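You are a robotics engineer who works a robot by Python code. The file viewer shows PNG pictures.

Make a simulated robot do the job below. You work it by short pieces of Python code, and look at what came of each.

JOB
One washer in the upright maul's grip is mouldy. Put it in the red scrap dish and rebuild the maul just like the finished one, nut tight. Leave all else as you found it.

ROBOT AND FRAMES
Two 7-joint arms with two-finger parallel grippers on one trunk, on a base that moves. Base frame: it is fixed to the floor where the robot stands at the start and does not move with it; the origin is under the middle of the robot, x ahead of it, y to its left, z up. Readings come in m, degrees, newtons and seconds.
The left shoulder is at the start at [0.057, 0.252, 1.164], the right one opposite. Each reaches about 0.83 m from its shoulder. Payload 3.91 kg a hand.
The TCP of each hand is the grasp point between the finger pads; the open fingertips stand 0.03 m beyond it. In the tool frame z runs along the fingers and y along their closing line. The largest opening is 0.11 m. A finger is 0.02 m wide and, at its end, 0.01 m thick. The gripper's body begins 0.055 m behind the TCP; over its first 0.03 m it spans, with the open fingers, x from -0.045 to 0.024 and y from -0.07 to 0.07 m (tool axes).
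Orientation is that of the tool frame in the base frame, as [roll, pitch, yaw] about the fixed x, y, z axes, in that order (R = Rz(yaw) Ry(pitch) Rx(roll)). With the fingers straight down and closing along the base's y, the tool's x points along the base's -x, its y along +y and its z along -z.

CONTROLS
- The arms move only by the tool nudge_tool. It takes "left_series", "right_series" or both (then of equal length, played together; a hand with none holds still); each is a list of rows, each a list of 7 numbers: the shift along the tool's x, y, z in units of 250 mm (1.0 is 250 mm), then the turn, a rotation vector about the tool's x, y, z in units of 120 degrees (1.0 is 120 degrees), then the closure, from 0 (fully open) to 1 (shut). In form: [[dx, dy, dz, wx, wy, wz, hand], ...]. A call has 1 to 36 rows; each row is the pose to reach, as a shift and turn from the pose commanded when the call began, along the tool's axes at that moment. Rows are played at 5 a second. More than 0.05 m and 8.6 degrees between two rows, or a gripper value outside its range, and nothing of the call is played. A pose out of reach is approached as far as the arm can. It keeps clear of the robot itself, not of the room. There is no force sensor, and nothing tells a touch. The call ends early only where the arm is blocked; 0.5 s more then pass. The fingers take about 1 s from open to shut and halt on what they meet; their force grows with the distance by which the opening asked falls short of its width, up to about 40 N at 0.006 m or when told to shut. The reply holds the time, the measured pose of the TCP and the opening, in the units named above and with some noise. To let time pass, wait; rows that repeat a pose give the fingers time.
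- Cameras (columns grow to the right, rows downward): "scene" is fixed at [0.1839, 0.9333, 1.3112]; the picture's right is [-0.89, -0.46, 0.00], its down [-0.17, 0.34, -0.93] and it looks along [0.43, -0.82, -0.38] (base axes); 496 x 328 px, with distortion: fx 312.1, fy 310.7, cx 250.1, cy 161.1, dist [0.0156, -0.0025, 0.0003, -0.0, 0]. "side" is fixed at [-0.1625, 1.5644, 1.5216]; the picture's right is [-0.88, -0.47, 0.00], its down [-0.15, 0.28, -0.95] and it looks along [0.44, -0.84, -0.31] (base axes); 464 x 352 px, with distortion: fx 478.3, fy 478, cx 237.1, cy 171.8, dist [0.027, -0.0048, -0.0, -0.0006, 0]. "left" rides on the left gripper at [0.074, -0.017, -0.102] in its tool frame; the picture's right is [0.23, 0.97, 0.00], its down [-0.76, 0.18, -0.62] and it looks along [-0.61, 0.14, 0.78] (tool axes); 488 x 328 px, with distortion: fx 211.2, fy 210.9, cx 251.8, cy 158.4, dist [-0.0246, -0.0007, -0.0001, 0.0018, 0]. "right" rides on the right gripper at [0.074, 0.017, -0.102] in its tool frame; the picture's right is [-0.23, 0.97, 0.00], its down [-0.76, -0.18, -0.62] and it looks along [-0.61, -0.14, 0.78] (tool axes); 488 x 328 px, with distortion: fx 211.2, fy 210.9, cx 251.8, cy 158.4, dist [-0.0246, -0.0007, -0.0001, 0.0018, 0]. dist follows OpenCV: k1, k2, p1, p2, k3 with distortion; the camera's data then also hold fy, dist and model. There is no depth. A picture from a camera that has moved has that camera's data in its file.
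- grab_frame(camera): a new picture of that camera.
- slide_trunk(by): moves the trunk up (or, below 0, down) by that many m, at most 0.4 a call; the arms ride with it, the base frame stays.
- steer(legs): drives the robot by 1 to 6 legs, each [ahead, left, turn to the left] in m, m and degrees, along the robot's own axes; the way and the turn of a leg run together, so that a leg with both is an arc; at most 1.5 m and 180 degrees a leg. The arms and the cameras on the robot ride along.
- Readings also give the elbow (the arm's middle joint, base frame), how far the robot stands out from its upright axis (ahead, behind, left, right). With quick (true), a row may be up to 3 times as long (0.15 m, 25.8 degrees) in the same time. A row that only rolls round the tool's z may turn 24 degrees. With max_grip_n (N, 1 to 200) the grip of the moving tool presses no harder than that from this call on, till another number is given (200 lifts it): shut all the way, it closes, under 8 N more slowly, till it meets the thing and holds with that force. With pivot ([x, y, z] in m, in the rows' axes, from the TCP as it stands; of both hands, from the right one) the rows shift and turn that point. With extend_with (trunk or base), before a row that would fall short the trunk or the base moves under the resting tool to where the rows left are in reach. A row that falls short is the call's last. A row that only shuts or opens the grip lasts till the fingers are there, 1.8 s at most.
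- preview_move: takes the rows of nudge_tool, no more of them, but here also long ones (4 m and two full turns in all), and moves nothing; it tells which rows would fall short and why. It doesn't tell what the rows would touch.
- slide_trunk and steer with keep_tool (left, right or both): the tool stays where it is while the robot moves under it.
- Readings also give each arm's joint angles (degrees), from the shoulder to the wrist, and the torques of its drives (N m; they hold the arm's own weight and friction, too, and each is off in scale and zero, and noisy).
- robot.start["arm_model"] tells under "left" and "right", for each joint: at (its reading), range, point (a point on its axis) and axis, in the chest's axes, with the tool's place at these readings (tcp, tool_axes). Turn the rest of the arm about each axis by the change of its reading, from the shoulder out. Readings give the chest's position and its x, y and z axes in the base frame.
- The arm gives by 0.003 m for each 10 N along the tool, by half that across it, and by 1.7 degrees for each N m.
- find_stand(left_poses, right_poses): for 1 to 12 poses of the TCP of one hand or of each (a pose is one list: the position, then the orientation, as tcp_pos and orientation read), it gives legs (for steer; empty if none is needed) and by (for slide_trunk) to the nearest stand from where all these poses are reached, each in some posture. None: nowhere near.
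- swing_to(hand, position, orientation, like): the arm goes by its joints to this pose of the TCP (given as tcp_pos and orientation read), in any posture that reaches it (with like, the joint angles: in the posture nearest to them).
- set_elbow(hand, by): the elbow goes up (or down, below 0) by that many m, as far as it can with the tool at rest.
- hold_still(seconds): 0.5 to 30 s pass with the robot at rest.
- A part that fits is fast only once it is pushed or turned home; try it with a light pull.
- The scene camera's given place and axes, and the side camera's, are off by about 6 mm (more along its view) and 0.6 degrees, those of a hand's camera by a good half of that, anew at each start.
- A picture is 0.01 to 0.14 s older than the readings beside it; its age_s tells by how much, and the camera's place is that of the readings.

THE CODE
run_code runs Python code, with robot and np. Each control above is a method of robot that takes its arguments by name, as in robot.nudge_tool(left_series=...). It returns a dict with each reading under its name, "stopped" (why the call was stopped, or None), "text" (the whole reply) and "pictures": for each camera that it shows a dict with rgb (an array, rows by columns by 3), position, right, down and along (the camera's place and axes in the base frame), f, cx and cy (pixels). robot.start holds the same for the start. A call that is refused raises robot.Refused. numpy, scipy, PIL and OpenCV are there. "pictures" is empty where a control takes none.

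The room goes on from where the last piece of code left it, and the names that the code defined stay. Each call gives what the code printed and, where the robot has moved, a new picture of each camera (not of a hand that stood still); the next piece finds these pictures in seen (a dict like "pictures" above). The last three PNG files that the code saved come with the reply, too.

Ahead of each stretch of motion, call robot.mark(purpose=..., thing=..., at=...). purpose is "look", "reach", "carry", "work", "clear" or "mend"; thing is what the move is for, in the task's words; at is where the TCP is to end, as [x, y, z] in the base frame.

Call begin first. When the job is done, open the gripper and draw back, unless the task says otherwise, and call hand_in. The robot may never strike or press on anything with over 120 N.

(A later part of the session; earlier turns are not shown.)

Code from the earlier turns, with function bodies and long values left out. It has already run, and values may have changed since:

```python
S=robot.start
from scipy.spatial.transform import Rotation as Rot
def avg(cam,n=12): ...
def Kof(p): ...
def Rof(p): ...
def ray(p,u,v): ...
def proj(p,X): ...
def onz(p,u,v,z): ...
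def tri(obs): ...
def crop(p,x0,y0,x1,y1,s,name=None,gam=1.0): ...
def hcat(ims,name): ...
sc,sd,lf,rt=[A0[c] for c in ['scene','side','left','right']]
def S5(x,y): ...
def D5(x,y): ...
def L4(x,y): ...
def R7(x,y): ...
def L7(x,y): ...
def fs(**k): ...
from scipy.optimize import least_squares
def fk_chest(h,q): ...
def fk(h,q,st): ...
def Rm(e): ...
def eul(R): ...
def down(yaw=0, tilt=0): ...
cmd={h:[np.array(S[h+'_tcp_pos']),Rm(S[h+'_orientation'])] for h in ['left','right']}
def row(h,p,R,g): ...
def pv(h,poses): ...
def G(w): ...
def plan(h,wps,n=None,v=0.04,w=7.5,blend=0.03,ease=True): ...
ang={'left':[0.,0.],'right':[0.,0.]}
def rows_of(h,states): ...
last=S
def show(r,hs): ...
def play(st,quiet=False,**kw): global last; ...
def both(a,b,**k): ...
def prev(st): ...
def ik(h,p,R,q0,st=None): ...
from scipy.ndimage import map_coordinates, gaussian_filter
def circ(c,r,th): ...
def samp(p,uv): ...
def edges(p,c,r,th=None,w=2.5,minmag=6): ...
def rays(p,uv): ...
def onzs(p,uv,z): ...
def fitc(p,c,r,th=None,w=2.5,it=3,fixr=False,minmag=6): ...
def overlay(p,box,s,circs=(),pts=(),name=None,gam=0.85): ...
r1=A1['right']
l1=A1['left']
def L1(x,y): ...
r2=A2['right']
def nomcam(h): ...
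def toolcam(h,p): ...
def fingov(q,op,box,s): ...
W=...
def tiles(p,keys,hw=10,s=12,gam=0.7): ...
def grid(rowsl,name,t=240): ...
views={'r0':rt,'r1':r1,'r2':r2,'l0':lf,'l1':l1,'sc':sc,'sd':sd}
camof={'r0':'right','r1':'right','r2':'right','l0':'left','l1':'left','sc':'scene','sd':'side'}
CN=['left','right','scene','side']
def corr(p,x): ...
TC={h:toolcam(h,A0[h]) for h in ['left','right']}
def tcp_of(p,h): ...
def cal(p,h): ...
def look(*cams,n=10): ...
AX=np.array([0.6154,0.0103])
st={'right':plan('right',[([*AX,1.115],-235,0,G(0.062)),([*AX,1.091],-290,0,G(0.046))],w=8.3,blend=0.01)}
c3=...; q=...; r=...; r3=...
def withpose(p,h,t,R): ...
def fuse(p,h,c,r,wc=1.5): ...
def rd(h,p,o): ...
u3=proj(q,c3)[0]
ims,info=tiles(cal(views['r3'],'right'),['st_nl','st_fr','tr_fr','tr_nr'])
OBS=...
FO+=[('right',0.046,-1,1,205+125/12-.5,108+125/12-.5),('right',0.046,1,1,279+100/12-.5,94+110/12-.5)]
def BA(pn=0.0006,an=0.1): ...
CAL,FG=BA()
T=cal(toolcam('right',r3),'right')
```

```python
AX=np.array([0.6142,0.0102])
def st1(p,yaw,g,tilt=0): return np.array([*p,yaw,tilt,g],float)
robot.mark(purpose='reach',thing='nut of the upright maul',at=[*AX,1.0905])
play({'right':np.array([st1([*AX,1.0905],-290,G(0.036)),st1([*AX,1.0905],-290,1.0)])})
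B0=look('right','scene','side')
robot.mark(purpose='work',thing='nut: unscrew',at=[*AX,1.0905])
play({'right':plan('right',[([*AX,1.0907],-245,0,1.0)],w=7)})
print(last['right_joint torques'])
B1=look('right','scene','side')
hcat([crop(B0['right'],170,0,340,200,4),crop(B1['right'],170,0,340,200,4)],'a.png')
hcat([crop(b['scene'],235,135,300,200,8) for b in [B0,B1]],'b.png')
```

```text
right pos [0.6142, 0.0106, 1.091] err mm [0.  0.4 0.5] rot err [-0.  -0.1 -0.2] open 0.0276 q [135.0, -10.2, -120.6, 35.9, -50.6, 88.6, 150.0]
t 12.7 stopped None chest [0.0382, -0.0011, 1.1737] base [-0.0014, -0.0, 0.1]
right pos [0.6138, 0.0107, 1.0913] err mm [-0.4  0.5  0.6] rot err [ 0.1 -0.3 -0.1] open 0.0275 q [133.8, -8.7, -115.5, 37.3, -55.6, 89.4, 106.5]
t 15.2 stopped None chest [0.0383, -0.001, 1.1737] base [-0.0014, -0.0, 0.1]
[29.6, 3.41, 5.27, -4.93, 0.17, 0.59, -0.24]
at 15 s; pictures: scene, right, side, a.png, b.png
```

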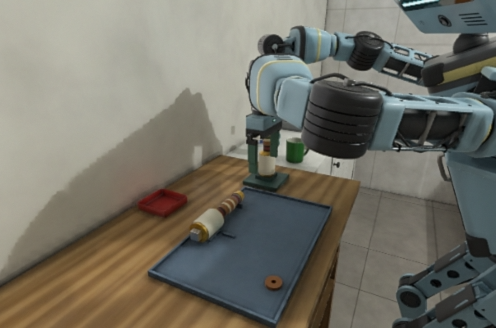

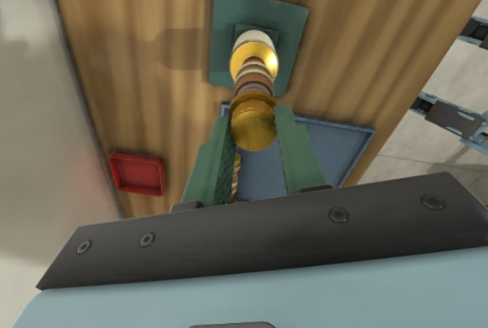

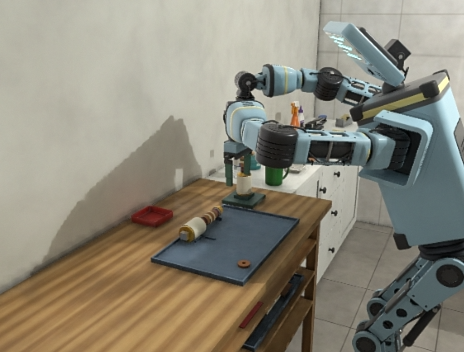

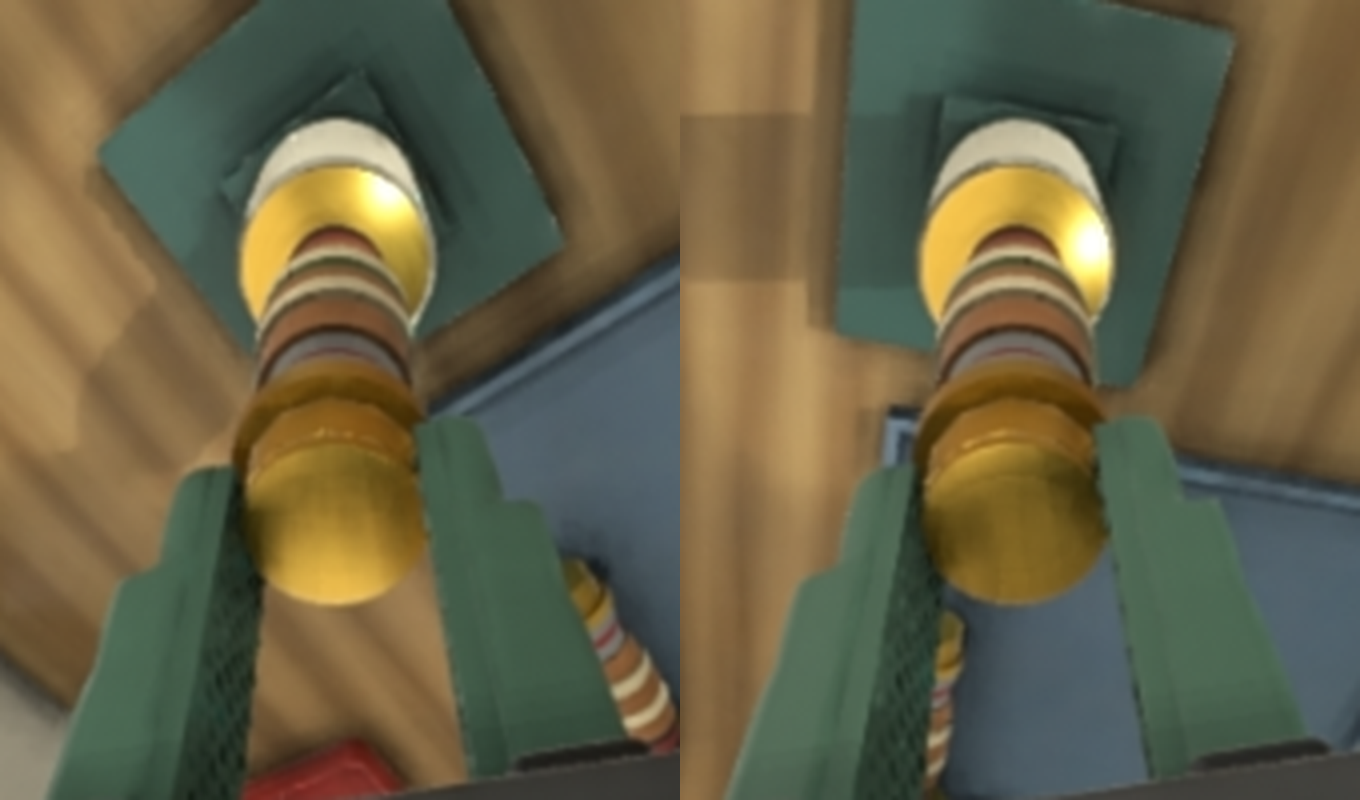

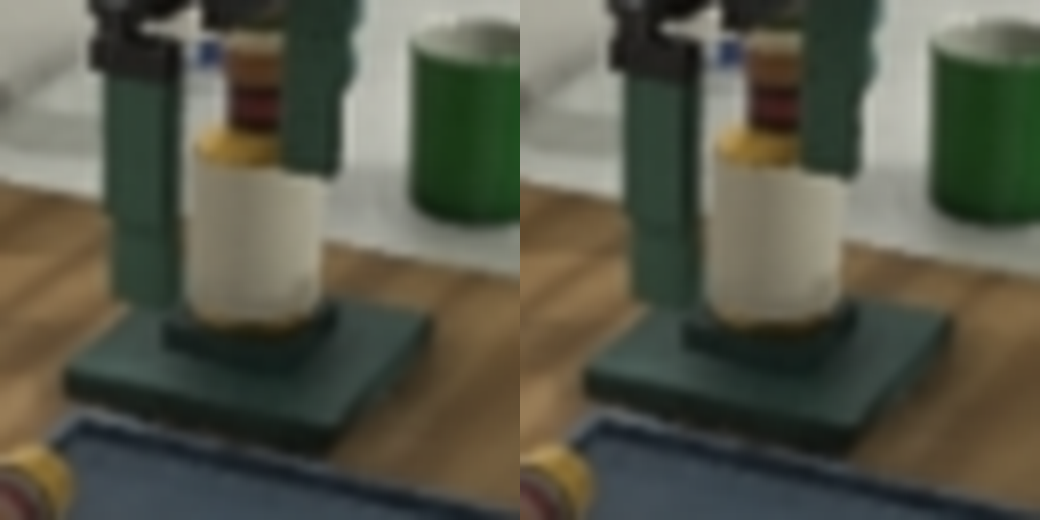

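```python
st={'right':plan('right',[([*AX,1.0925],20,0,1.0)],w=17)}
print(len(st['right']))
try:
    play(st)
except robot.Refused as e:
    print('refused',e)
    play({'right':plan('right',[([*AX,1.0925],20,0,1.0)],w=8.4)})
print(last['right_joint torques'])
B2=look('right','scene','side')
hcat([crop(b['right'],215,20,295,160,8) for b in [B0,B2]],'a.png')
hcat([crop(b['scene'],235,135,300,200,8) for b in [B0,B2]],'b.png')
```

```text
18
right pos [0.613, 0.0095, 1.0916] err mm [-1.2 -0.7 -0.9] rot err [-0.1 -0.3 -0. ] open 0.0275 q [129.3, -7.2, -98.7, 37.3, -73.0, 95.5, -155.9]
t 19.4 stopped None chest [0.0397, -0.0001, 1.1716] base [-0.0014, -0.0, 0.1]
[29.84, 2.09, 5.95, -2.96, 0.31, 0.4, -0.18]
at 19 s; pictures: scene, right, side, a.png, b.png
```

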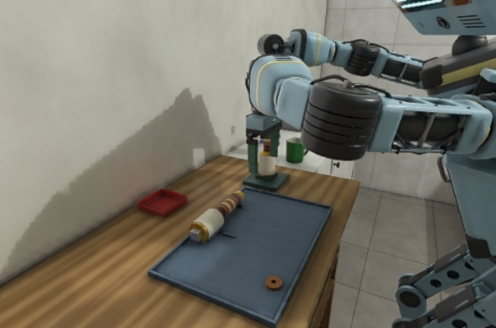

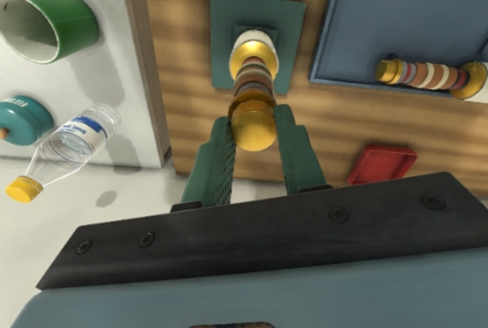

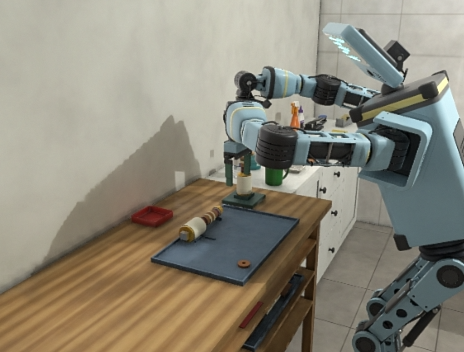

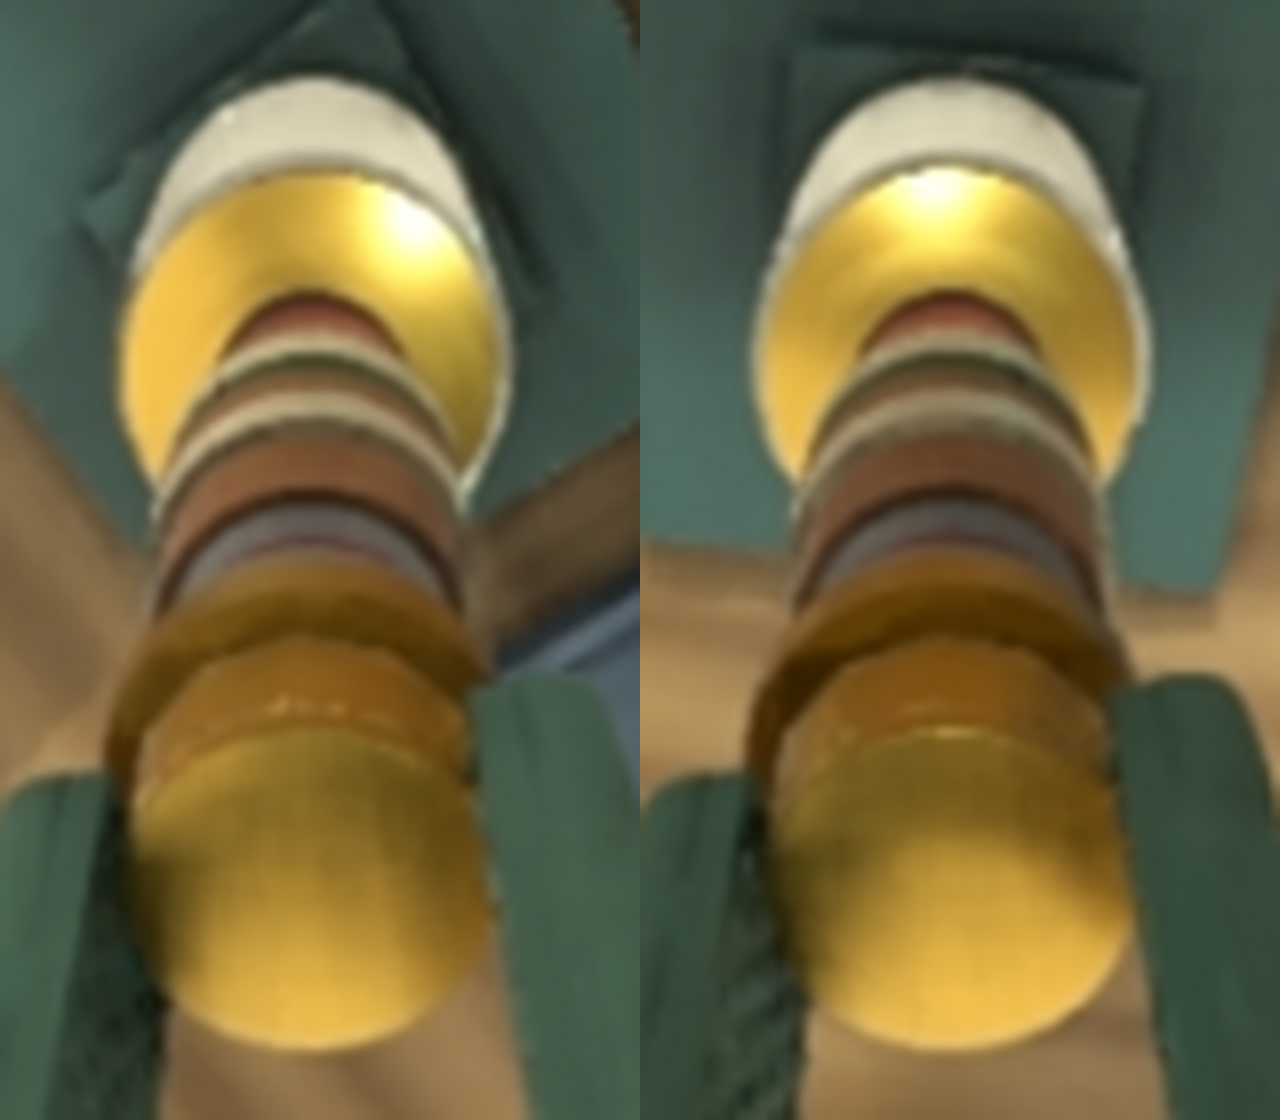

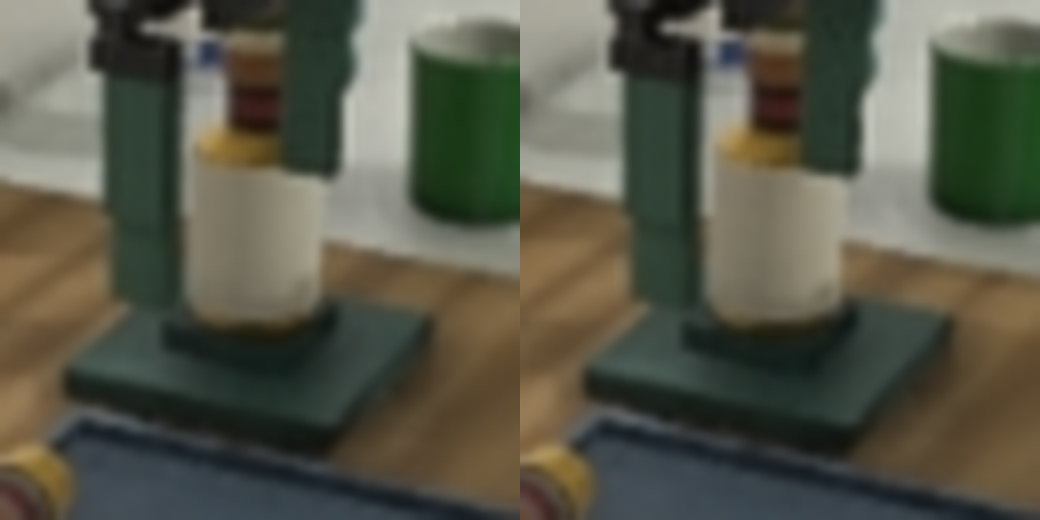

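```python
def prof(p,u0=253,u1=257,v0=20,v1=100):
    return p['rgbf'][v0:v1,u0:u1].mean(1)
def edgepos(p,vs,u0=252,u1=257):
    from scipy.ndimage import zoom
    a=p['rgbf'][:,u0:u1].mean(1); x=np.arange(0,len(a)-1,0.05)
    f=np.stack([map_coordinates(a[:,k],[x],order=3) for k in range(3)],1); g=np.linalg.norm(f[20:]-f[:-20],axis=1); xx=x[10:-10]
    return [round(float(xx[(abs(xx-v)<1.2)][g[abs(xx-v)<1.2].argmax()]),2) for v in vs]
vs=[29,56,63.5,68.5,72,82,99]
for b in [B0,B1,B2]: print(edgepos(b['right'],vs))
robot.mark(purpose='work',thing='nut: light pull',at=[*AX,1.0965])
play({'right':plan('right',[([*AX,1.0965],20,0,1.0)])})
print(last['right_joint torques'])
B3=look('right','scene','side')
print(edgepos(B3['right'],vs))
hcat([crop(b['right'],215,20,295,160,8) for b in [B2,B3]],'a.png')
hcat([crop(b['scene'],235,135,300,200,8) for b in [B2,B3]],'b.png')
```

```text
[29.35, 55.8, 63.55, 68.5, 71.55, 80.8, 99.35]
[29.45, 55.8, 63.6, 68.5, 71.55, 80.8, 99.35]
[29.55, 55.6, 63.5, 68.1, 71.3, 82.3, 99.3]
right pos [0.6134, 0.0102, 1.0945] err mm [-0.8  0.  -2. ] rot err [-0.1 -0.1 -0. ] open 0.0275 q [129.5, -7.2, -98.5, 37.1, -72.9, 95.8, -156.0]
t 20.3 stopped None chest [0.0402, -0.0001, 1.1715] base [-0.0014, -0.0, 0.1]
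[37.01, 3.26, 8.27, -3.61, 0.17, 0.27, -0.26]
[29.65, 55.6, 63.5, 68.1, 71.45, 82.35, 99.35]
at 20 s; pictures: scene, side, a.png, b.png
```

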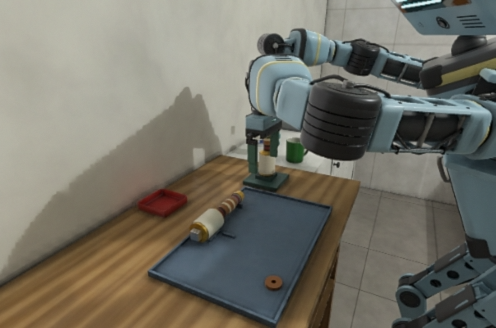

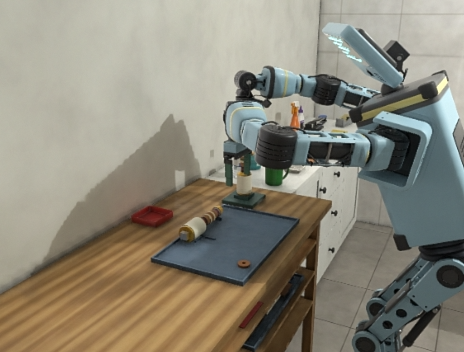

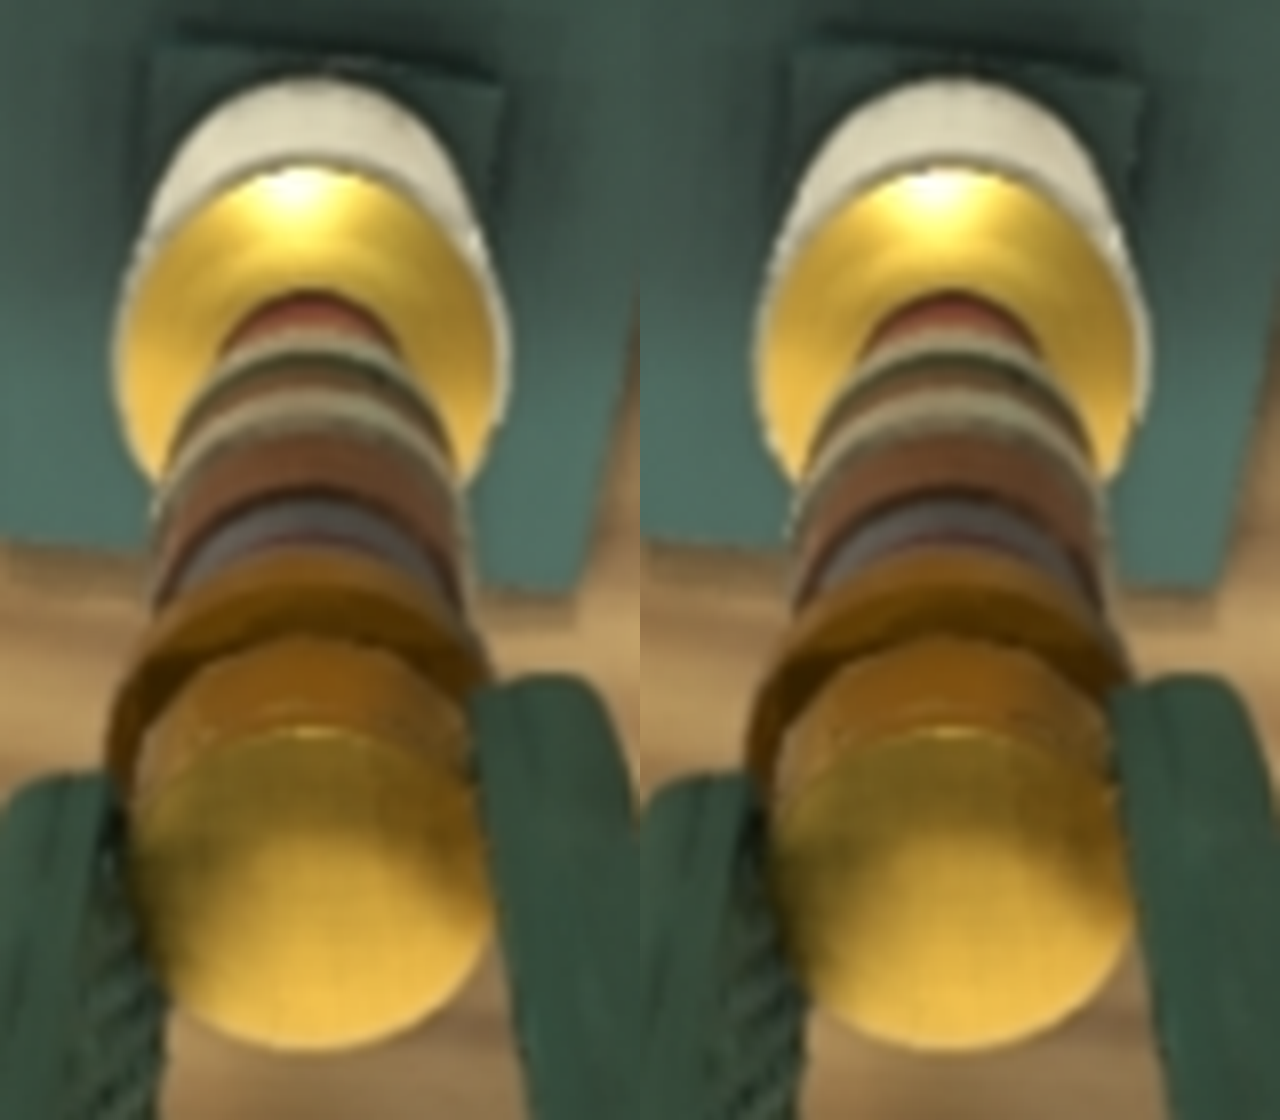

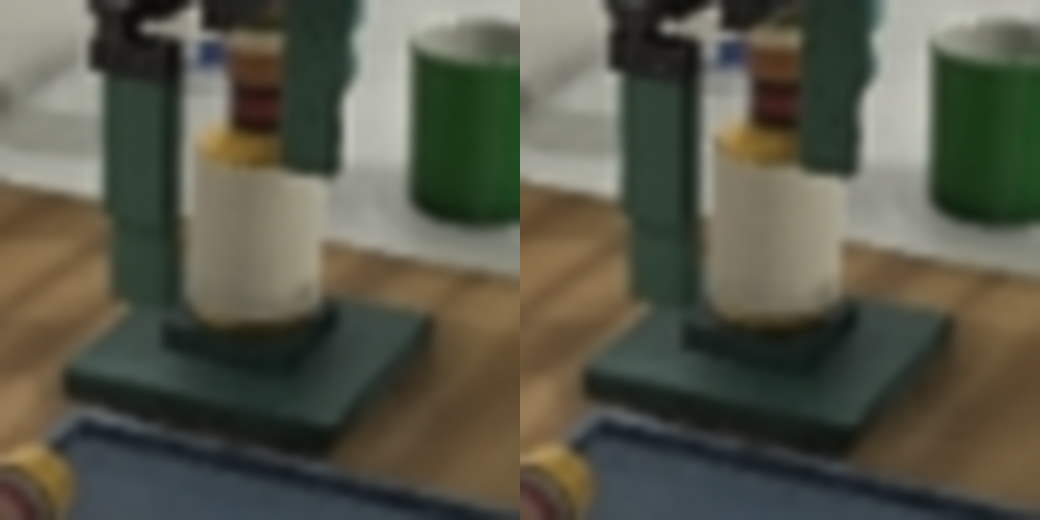

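```python
def roll(h,p,yaw,g,w=20): return plan(h,[(p,yaw,0,g)],w=w)
def rewind(z,yaw,op=0.044):
    y0=ang['right'][0]
    play({'right':np.array([st1([*AX,z],y0,1.0),st1([*AX,z],y0,G(op))])},quiet=True)
    play({'right':roll('right',[*AX,z],yaw,G(op),22)})
AX=np.array([0.6140,0.0102])
robot.mark(purpose='work',thing='nut: unscrew',at=[*AX,1.093])
rewind(1.0915,-295)
C0=look('right')
play({'right':np.array([st1([*AX,1.0915],-295,1.0)])})
C1=look('right')
play({'right':roll('right',[*AX,1.0935],25,1.0,19)})
print(last['right_joint torques'])
C2=look('right','scene')
for b in [C0,C1,C2]: print(edgepos(b['right'],vs))
hcat([crop(b['right'],220,20,290,160,7,None,0.7) for b in [C0,C1,C2]],'a.png')
```

```text
right pos [0.6142, 0.0105, 1.0933] err mm [0.2 0.3 1.8] rot err [ 0.2 -0.1  0.1] open 0.0434 q [135.7, -9.8, -120.2, 36.4, -50.6, 88.8, 154.9]
t 25.4 stopped None chest [0.0386, 0.0009, 1.1718] base [-0.0014, -0.0, 0.1]
right pos [0.6142, 0.0105, 1.0934] err mm [0.2 0.3 1.9] rot err [ 0.2 -0.1  0.1] open 0.0276 q [135.7, -9.8, -120.2, 36.4, -50.6, 88.8, 154.9]
t 26.2 stopped None chest [0.0386, 0.0009, 1.1718] base [-0.0014, -0.0, 0.1]
right pos [0.6139, 0.0095, 1.0946] err mm [-0.1 -0.7  1.1] rot err [ 0.2 -0.1  0.1] open 0.0276 q [128.9, -7.5, -98.1, 36.2, -73.3, 95.9, -161.6]
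t 30.4 stopped None chest [0.0386, 0.001, 1.1717] base [-0.0014, -0.0, 0.1]
[29.03, 2.85, 6.37, -3.09, -0.02, 0.27, -0.33]
[29.35, 55.8, 63.75, 68.6, 71.65, 80.8, 100.15]
[29.35, 55.8, 63.75, 68.6, 71.65, 82.95, 100.15]
[29.45, 55.65, 63.55, 68.5, 71.5, 80.8, 100.15]
at 30 s; pictures: scene, right, side, a.png
```

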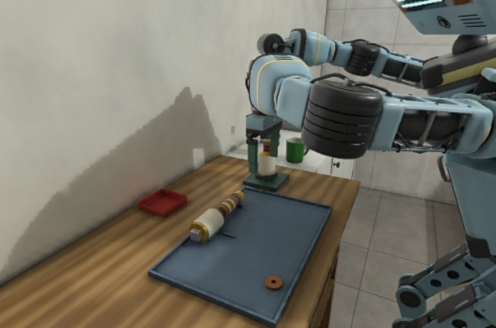

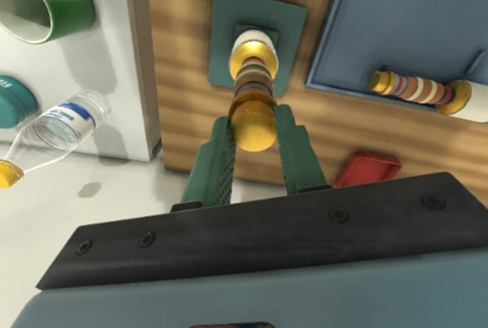

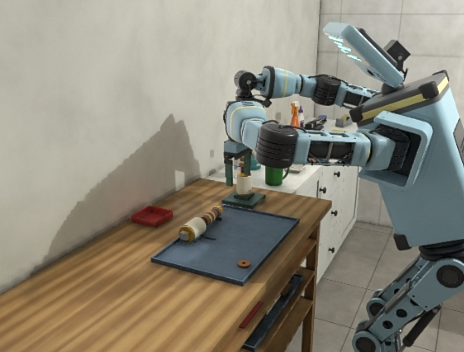

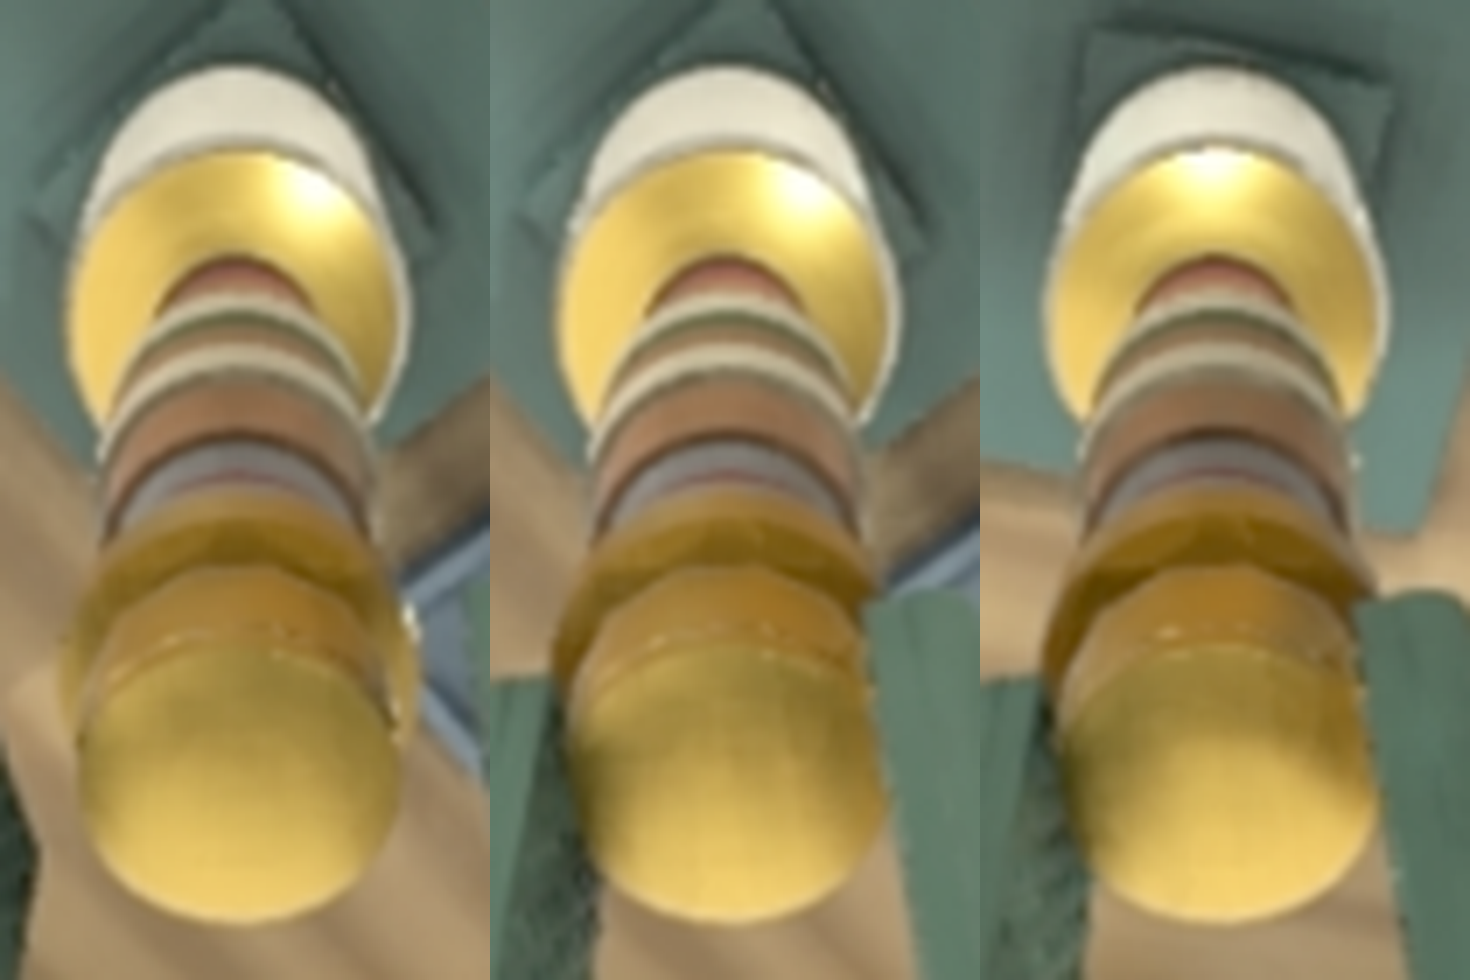

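```python
robot.mark(purpose='work',thing='nut: light pull',at=[*AX,1.0975])
play({'right':plan('right',[([*AX,1.0975],25,0,1.0)])})
print(last['right_joint torques'])
C3=look('right','scene')
for b in [C2,C3]: print(edgepos(b['right'],vs))
hcat([crop(b['right'],220,20,290,160,7,None,0.7) for b in [C2,C3]],'a.png')
```

```text
right pos [0.6141, 0.0093, 1.0947] err mm [ 0.1 -0.9 -2.8] rot err [ 0.  -0.1  0.1] open 0.0276 q [129.1, -7.3, -98.1, 36.7, -73.2, 95.9, -161.3]
t 31.1 stopped None chest [0.039, -0.0, 1.1712] base [-0.0014, -0.0, 0.1]
[37.0, 3.34, 8.76, -3.91, 0.17, 0.22, -0.24]
[29.45, 55.65, 63.55, 68.5, 71.5, 80.8, 100.15]
[29.45, 55.7, 63.55, 68.5, 71.5, 80.8, 100.15]
at 31 s; pictures: scene, side, a.png
```

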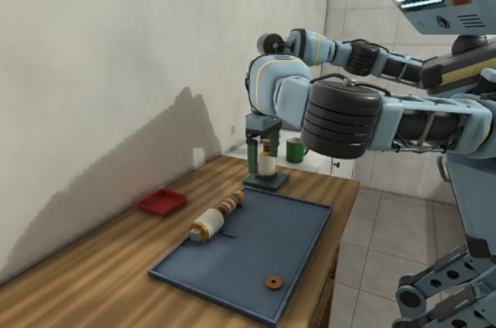

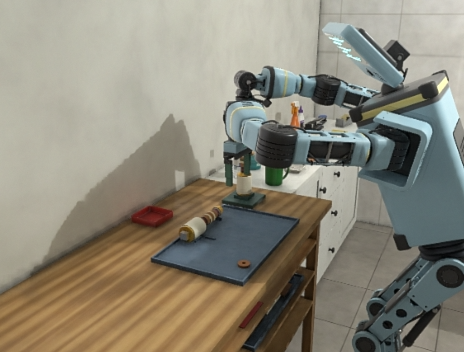

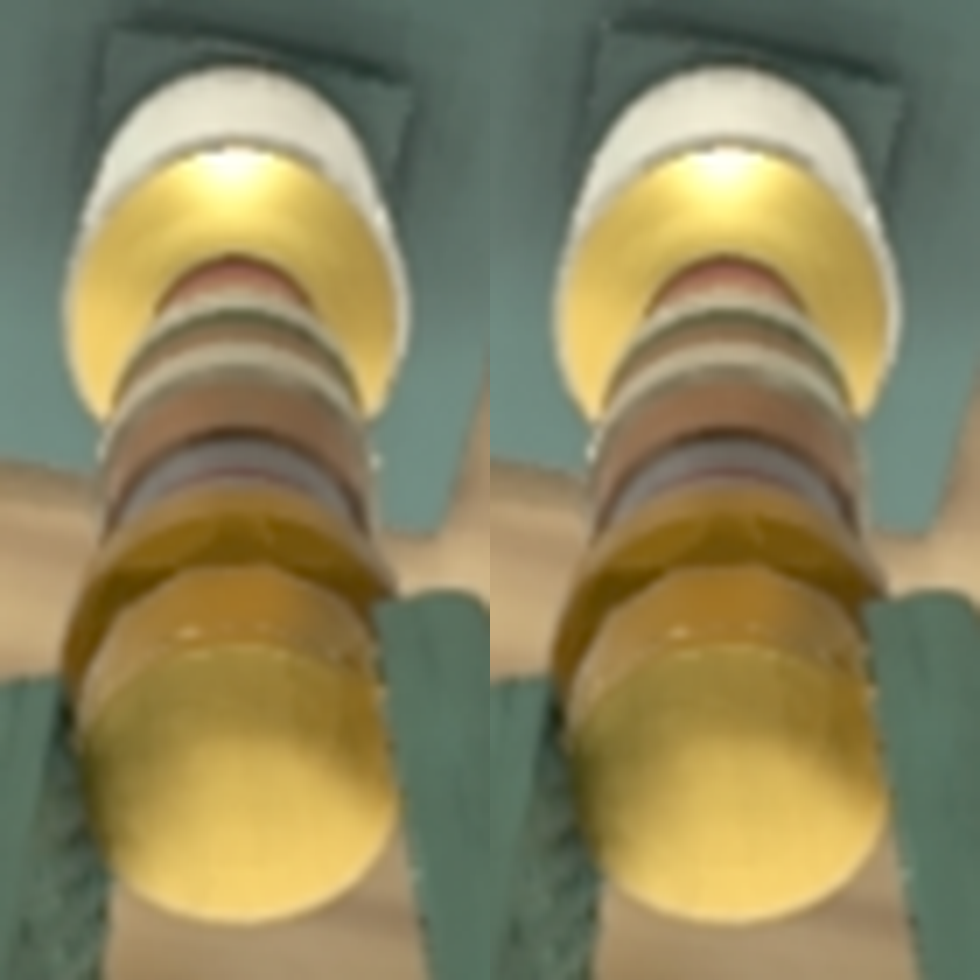

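```python
def stroke(z,name='a.png'):
    robot.mark(purpose='work',thing='nut: unscrew',at=[*AX,z+0.005])
    rewind(z,-295)
    play({'right':np.array([st1([*AX,z],-295,1.0)])},quiet=True)
    a=look('right')
    play({'right':plan('right',[([*AX,z+0.0015],-60,0,1.0),([*AX,z+0.0052],25,0,1.0)],w=19,blend=0.0001)})
    print(last['right_joint torques'])
    b=look('right','scene')
    for x in [a,b]: print(edgepos(x['right'],vs))
    hcat([crop(x['right'],220,20,290,160,7,None,0.7) for x in [a,b]],name)
    return a,b
D1,D2=stroke(1.093)
```

```text
right pos [0.6134, 0.0104, 1.0928] err mm [-0.6  0.2 -0.2] rot err [-0.2 -0.1 -0.2] open 0.0439 q [135.7, -10.0, -120.3, 36.1, -50.6, 89.1, 155.2]
t 35.9 stopped None chest [0.0376, 0.0, 1.172] base [-0.0014, -0.0, 0.1]
right pos [0.6153, 0.01, 1.0957] err mm [ 1.3 -0.2 -2.5] rot err [ 0.   0.2 -0.2] open 0.0279 q [129.3, -8.1, -97.9, 34.9, -73.2, 96.7, -162.0]
t 41.1 stopped None chest [0.0399, -0.0003, 1.1705] base [-0.0014, -0.0, 0.1]
[37.23, 3.33, 7.73, -3.66, 0.18, 0.11, -0.2]
[30.15, 56.55, 64.5, 69.35, 72.45, 81.3, 100.15]
[30.0, 56.25, 63.75, 68.55, 71.55, 80.8, 100.15]
at 41 s; pictures: scene, side, a.png
```

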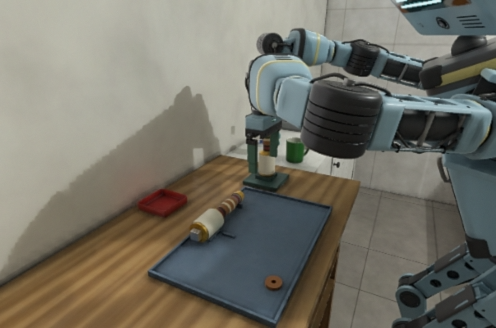

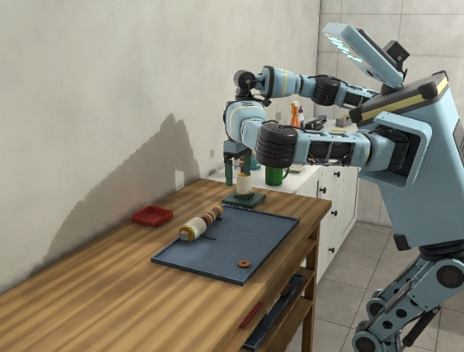

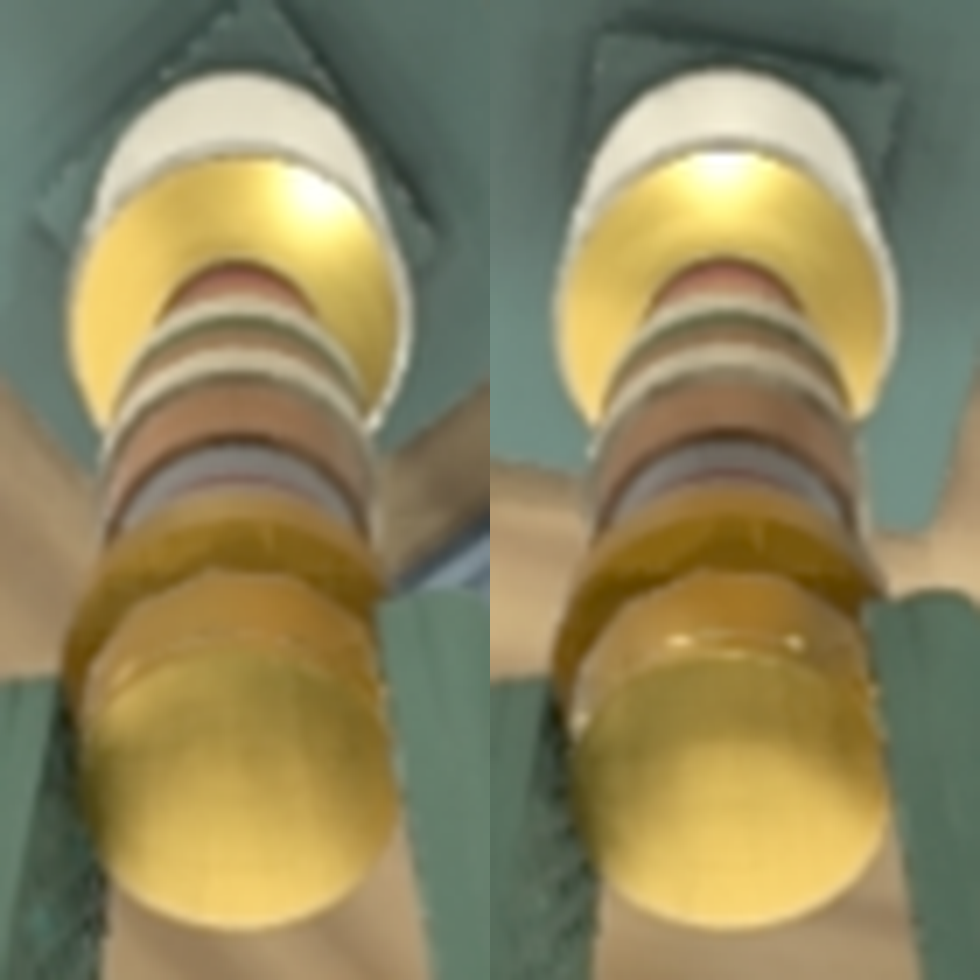

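```python
E1,E2=stroke(1.0945)
```

```text
right pos [0.6135, 0.0104, 1.0951] err mm [-0.5  0.2  0.6] rot err [-0.2 -0.2  0. ] open 0.0436 q [135.7, -9.9, -119.8, 36.2, -51.1, 89.3, 155.1]
t 45.6 stopped None chest [0.0379, 0.0003, 1.1725] base [-0.0014, -0.0, 0.1]
right pos [0.6154, 0.0099, 1.0975] err mm [ 1.4 -0.3 -2.2] rot err [0.1 0.3 0.1] open 0.0282 q [129.7, -8.0, -98.8, 35.0, -72.1, 96.5, -162.4]
t 50.4 stopped None chest [0.0404, -0.001, 1.1707] base [-0.0014, -0.0, 0.1]
[37.68, 3.06, 8.54, -4.6, 0.12, 0.28, -0.21]
[30.15, 56.55, 64.45, 68.75, 72.25, 80.8, 100.15]
[30.15, 56.35, 63.7, 68.55, 71.55, 80.8, 100.15]
at 50 s; pictures: scene, side, a.png
```

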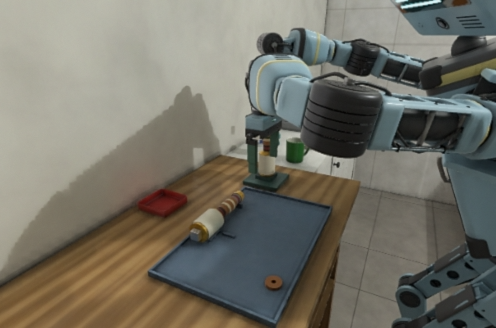

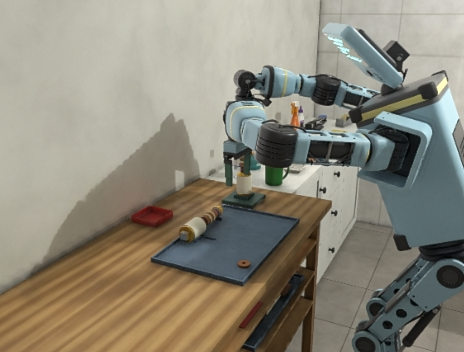

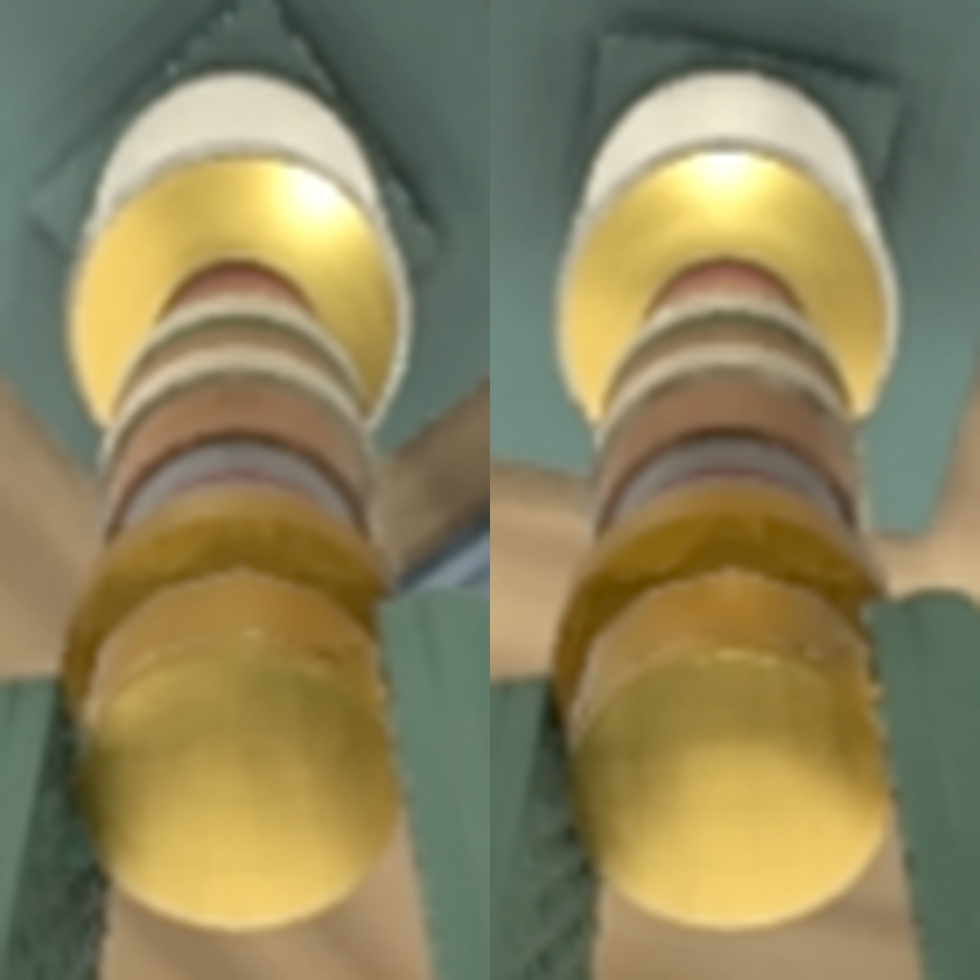

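```python
F1,F2=stroke(1.0958)
```

```text
right pos [0.6138, 0.01, 1.0955] err mm [-0.2 -0.2 -0.3] rot err [-0.1 -0.  -0.2] open 0.0441 q [135.8, -10.2, -119.9, 35.4, -50.8, 89.8, 155.0]
t 55.1 stopped None chest [0.0388, 0.0004, 1.1713] base [-0.0014, -0.0, 0.1]
right pos [0.6139, 0.0101, 1.1014] err mm [-0.1 -0.1  0.4] rot err [ 0.  -0.1  0.1] open 0.0288 q [128.6, -7.8, -95.5, 35.4, -75.6, 97.4, -161.7]
t 60.2 stopped None chest [0.0379, 0.0004, 1.1731] base [-0.0014, -0.0, 0.1]
[31.23, 2.53, 6.33, -2.74, 0.15, 0.19, -0.23]
[29.7, 55.55, 63.45, 67.75, 70.85, 81.8, 100.15]
[29.45, 55.0, 62.4, 69.55, 70.85, 80.8, 100.15]
at 60 s; pictures: scene, right, side, a.png
```

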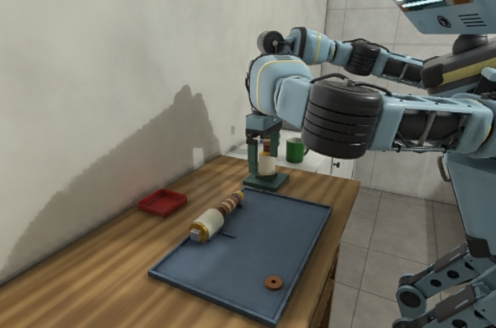

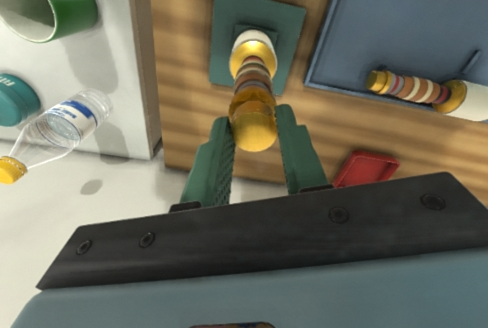

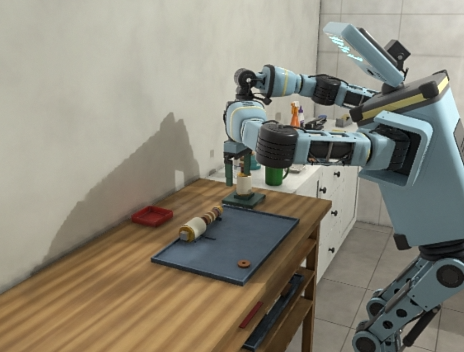

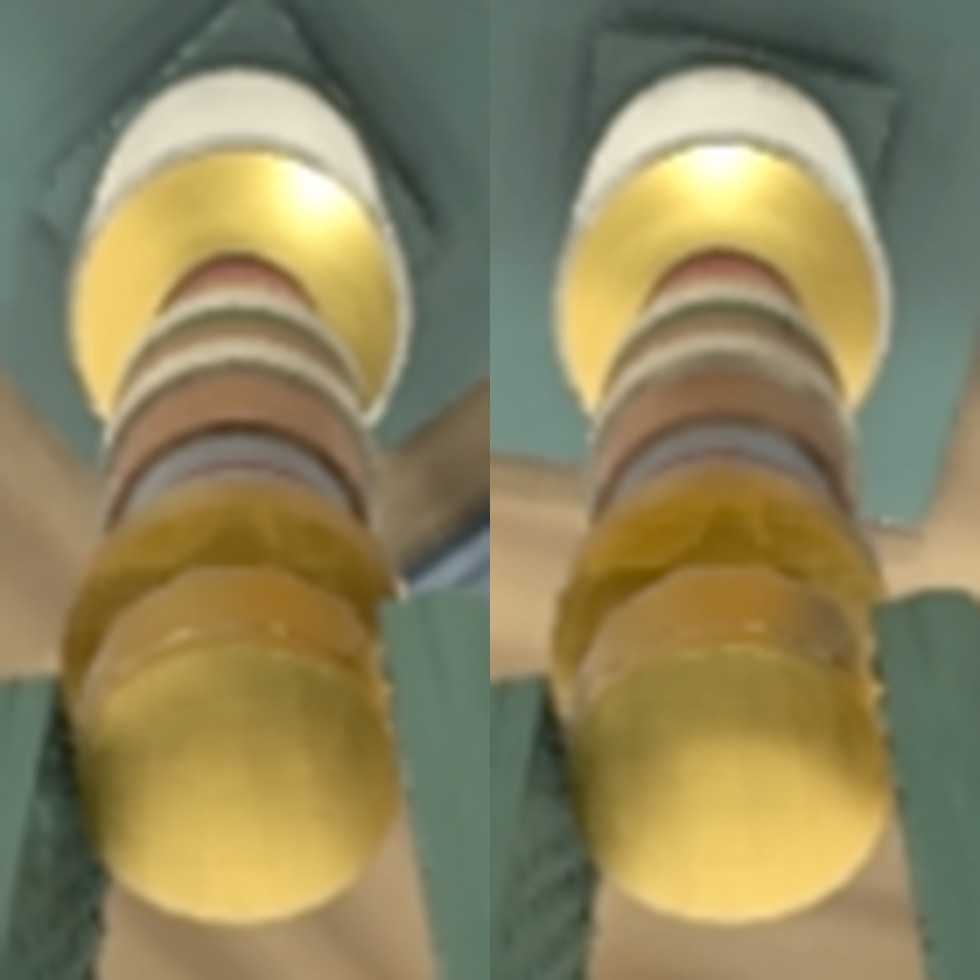

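```python
for p,yaw,tilt in [([0.63,-0.17,1.11],55,50),([0.60,-0.18,1.11],50,50),([0.58,-0.17,1.11],45,45),([0.62,-0.17,1.11],45,50)]:
    q=cal(withpose(r3,'right',p,down(yaw,tilt)),'right')
    print(p,yaw,tilt,q['position'].round(3),proj(q,np.array([[*AX,z] for z in [0.97,1.0,1.06,1.10]])).round(0).tolist(),ik('right',np.array(p),down(yaw,tilt),last['right_joint angles']))
PARK=([0.60,-0.18,1.11],50,50)
st={'right':plan('right',[([*AX,1.15],25,0,1.0),(*PARK,1.0)],blend=0.02,v=0.03)}
prev(st); print(st['right'].round(3))
```

```text
[0.63, -0.17, 1.11] 55 50 [ 0.551 -0.257  1.119] [[347.0, 20.0], [352.0, 44.0], [362.0, 95.0], [369.0, 129.0]] (array([ 125.6,   48.4,  -95.3,  100.7,  -90. ,   41.4, -172. ]), np.float64(50.13))
[0.6, -0.18, 1.11] 50 50 [ 0.514 -0.26   1.119] [[339.0, 30.0], [344.0, 52.0], [353.0, 99.0], [360.0, 131.0]] (array([ 123. ,   52.8,  -90.6,  104.6,  -90. ,   45. , -172. ]), np.float64(22.32))
[0.58, -0.17, 1.11] 45 45 [ 0.488 -0.241  1.129] [[333.0, 45.0], [338.0, 67.0], [348.0, 112.0], [356.0, 143.0]] (array([ 119.4,   51.6,  -83.4,  105.3,  -92. ,   55.2, -168.6]), np.float64(0.0))
[0.62, -0.17, 1.11] 45 50 [ 0.527 -0.242  1.119] [[365.0, 8.0], [371.0, 34.0], [382.0, 87.0], [390.0, 124.0]] (array([ 122.2,   49.2,  -90. ,   98.8,  -90. ,   45.6, -172. ]), np.float64(5.06))
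right hand would fall short: row 10, 11 (row 10: joint 7 at its end (1 is at the shoulder); short by 0.02 m and 6.0 degrees; another posture of the arm reaches the last pose; with extend_with the robot looks for a place from which the rows are in reach)
[[ 6.1400e-01  1.0000e-02  1.1080e+00  2.5000e+01  0.0000e+00  1.0000e+00]
 [ 6.1400e-01  1.0000e-02  1.1300e+00  2.5001e+01  2.0000e-03  1.0000e+00]
 [ 6.1300e-01 -7.0000e-03  1.1460e+00  2.7199e+01  4.3970e+00  1.0000e+00]
 [ 6.1100e-01 -3.1000e-02  1.1410e+00  3.0456e+01  1.0912e+01  1.0000e+00]
 [ 6.0900e-01 -5.6000e-02  1.1360e+00  3.3713e+01  1.7427e+01  1.0000e+00]
 [ 6.0700e-01 -8.1000e-02  1.1310e+00  3.6971e+01  2.3941e+01  1.0000e+00]
 [ 6.0500e-01 -1.0600e-01  1.1260e+00  4.0228e+01  3.0456e+01  1.0000e+00]
 [ 6.0400e-01 -1.3000e-01  1.1200e+00  4.3485e+01  3.6971e+01  1.0000e+00]
 [ 6.0200e-01 -1.5500e-01  1.1150e+00  4.6743e+01  4.3485e+01  1.0000e+00]
 [ 6.0000e-01 -1.7400e-01  1.1110e+00  4.9186e+01  4.8371e+01  1.0000e+00]
 [ 6.0000e-01 -1.8000e-01  1.1100e+00  5.0000e+01  5.0000e+01  1.0000e+00]]
at 60 s; pictures: scene, side
```

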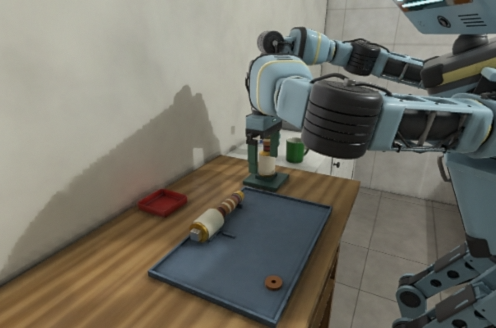

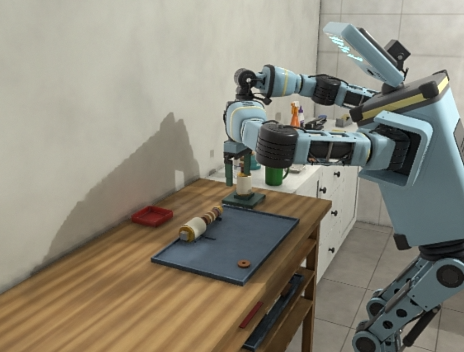

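```python
PARK=([0.57,-0.17,1.11],38,42)
q=cal(withpose(r3,'right',PARK[0],down(*PARK[1:])),'right')
print(q['position'].round(3),proj(q,np.array([[*AX,z] for z in [0.97,1.0,1.06,1.10]])).round(0).tolist())
st={'right':plan('right',[([*AX,1.15],25,0,1.0),(*PARK,1.0)],blend=0.015,v=0.022,w=6)}
r=prev(st)
if 'every row' in r['text']:
    robot.mark(purpose='carry',thing='nut: off the rod and hold it aside',at=PARK[0])
    play(st); print(last['right_elbow'])
    A4=look('right','scene','side'); r4=fuse(A4['right'],'right',cmd['right'],last)
    crop(r4,300,0,410,150,8,'a.png',0.8)
```

```text
[ 0.471 -0.228  1.135] [[343.0, 49.0], [349.0, 70.0], [361.0, 115.0], [369.0, 147.0]]
every row is in reach
right pos [0.5714, -0.1707, 1.1105] err mm [ 1.4 -0.7  0.5] rot err [0.1 0.2 0. ] open 0.0288 q [131.2, 51.0, -95.8, 108.5, -93.3, 54.3, -155.9]
t 63.1 stopped None chest [0.0391, 0.0004, 1.1692] base [-0.0014, -0.0, 0.1]
[0.28, -0.4921, 1.2264]
at 63 s; pictures: scene, right, side, a.png
```

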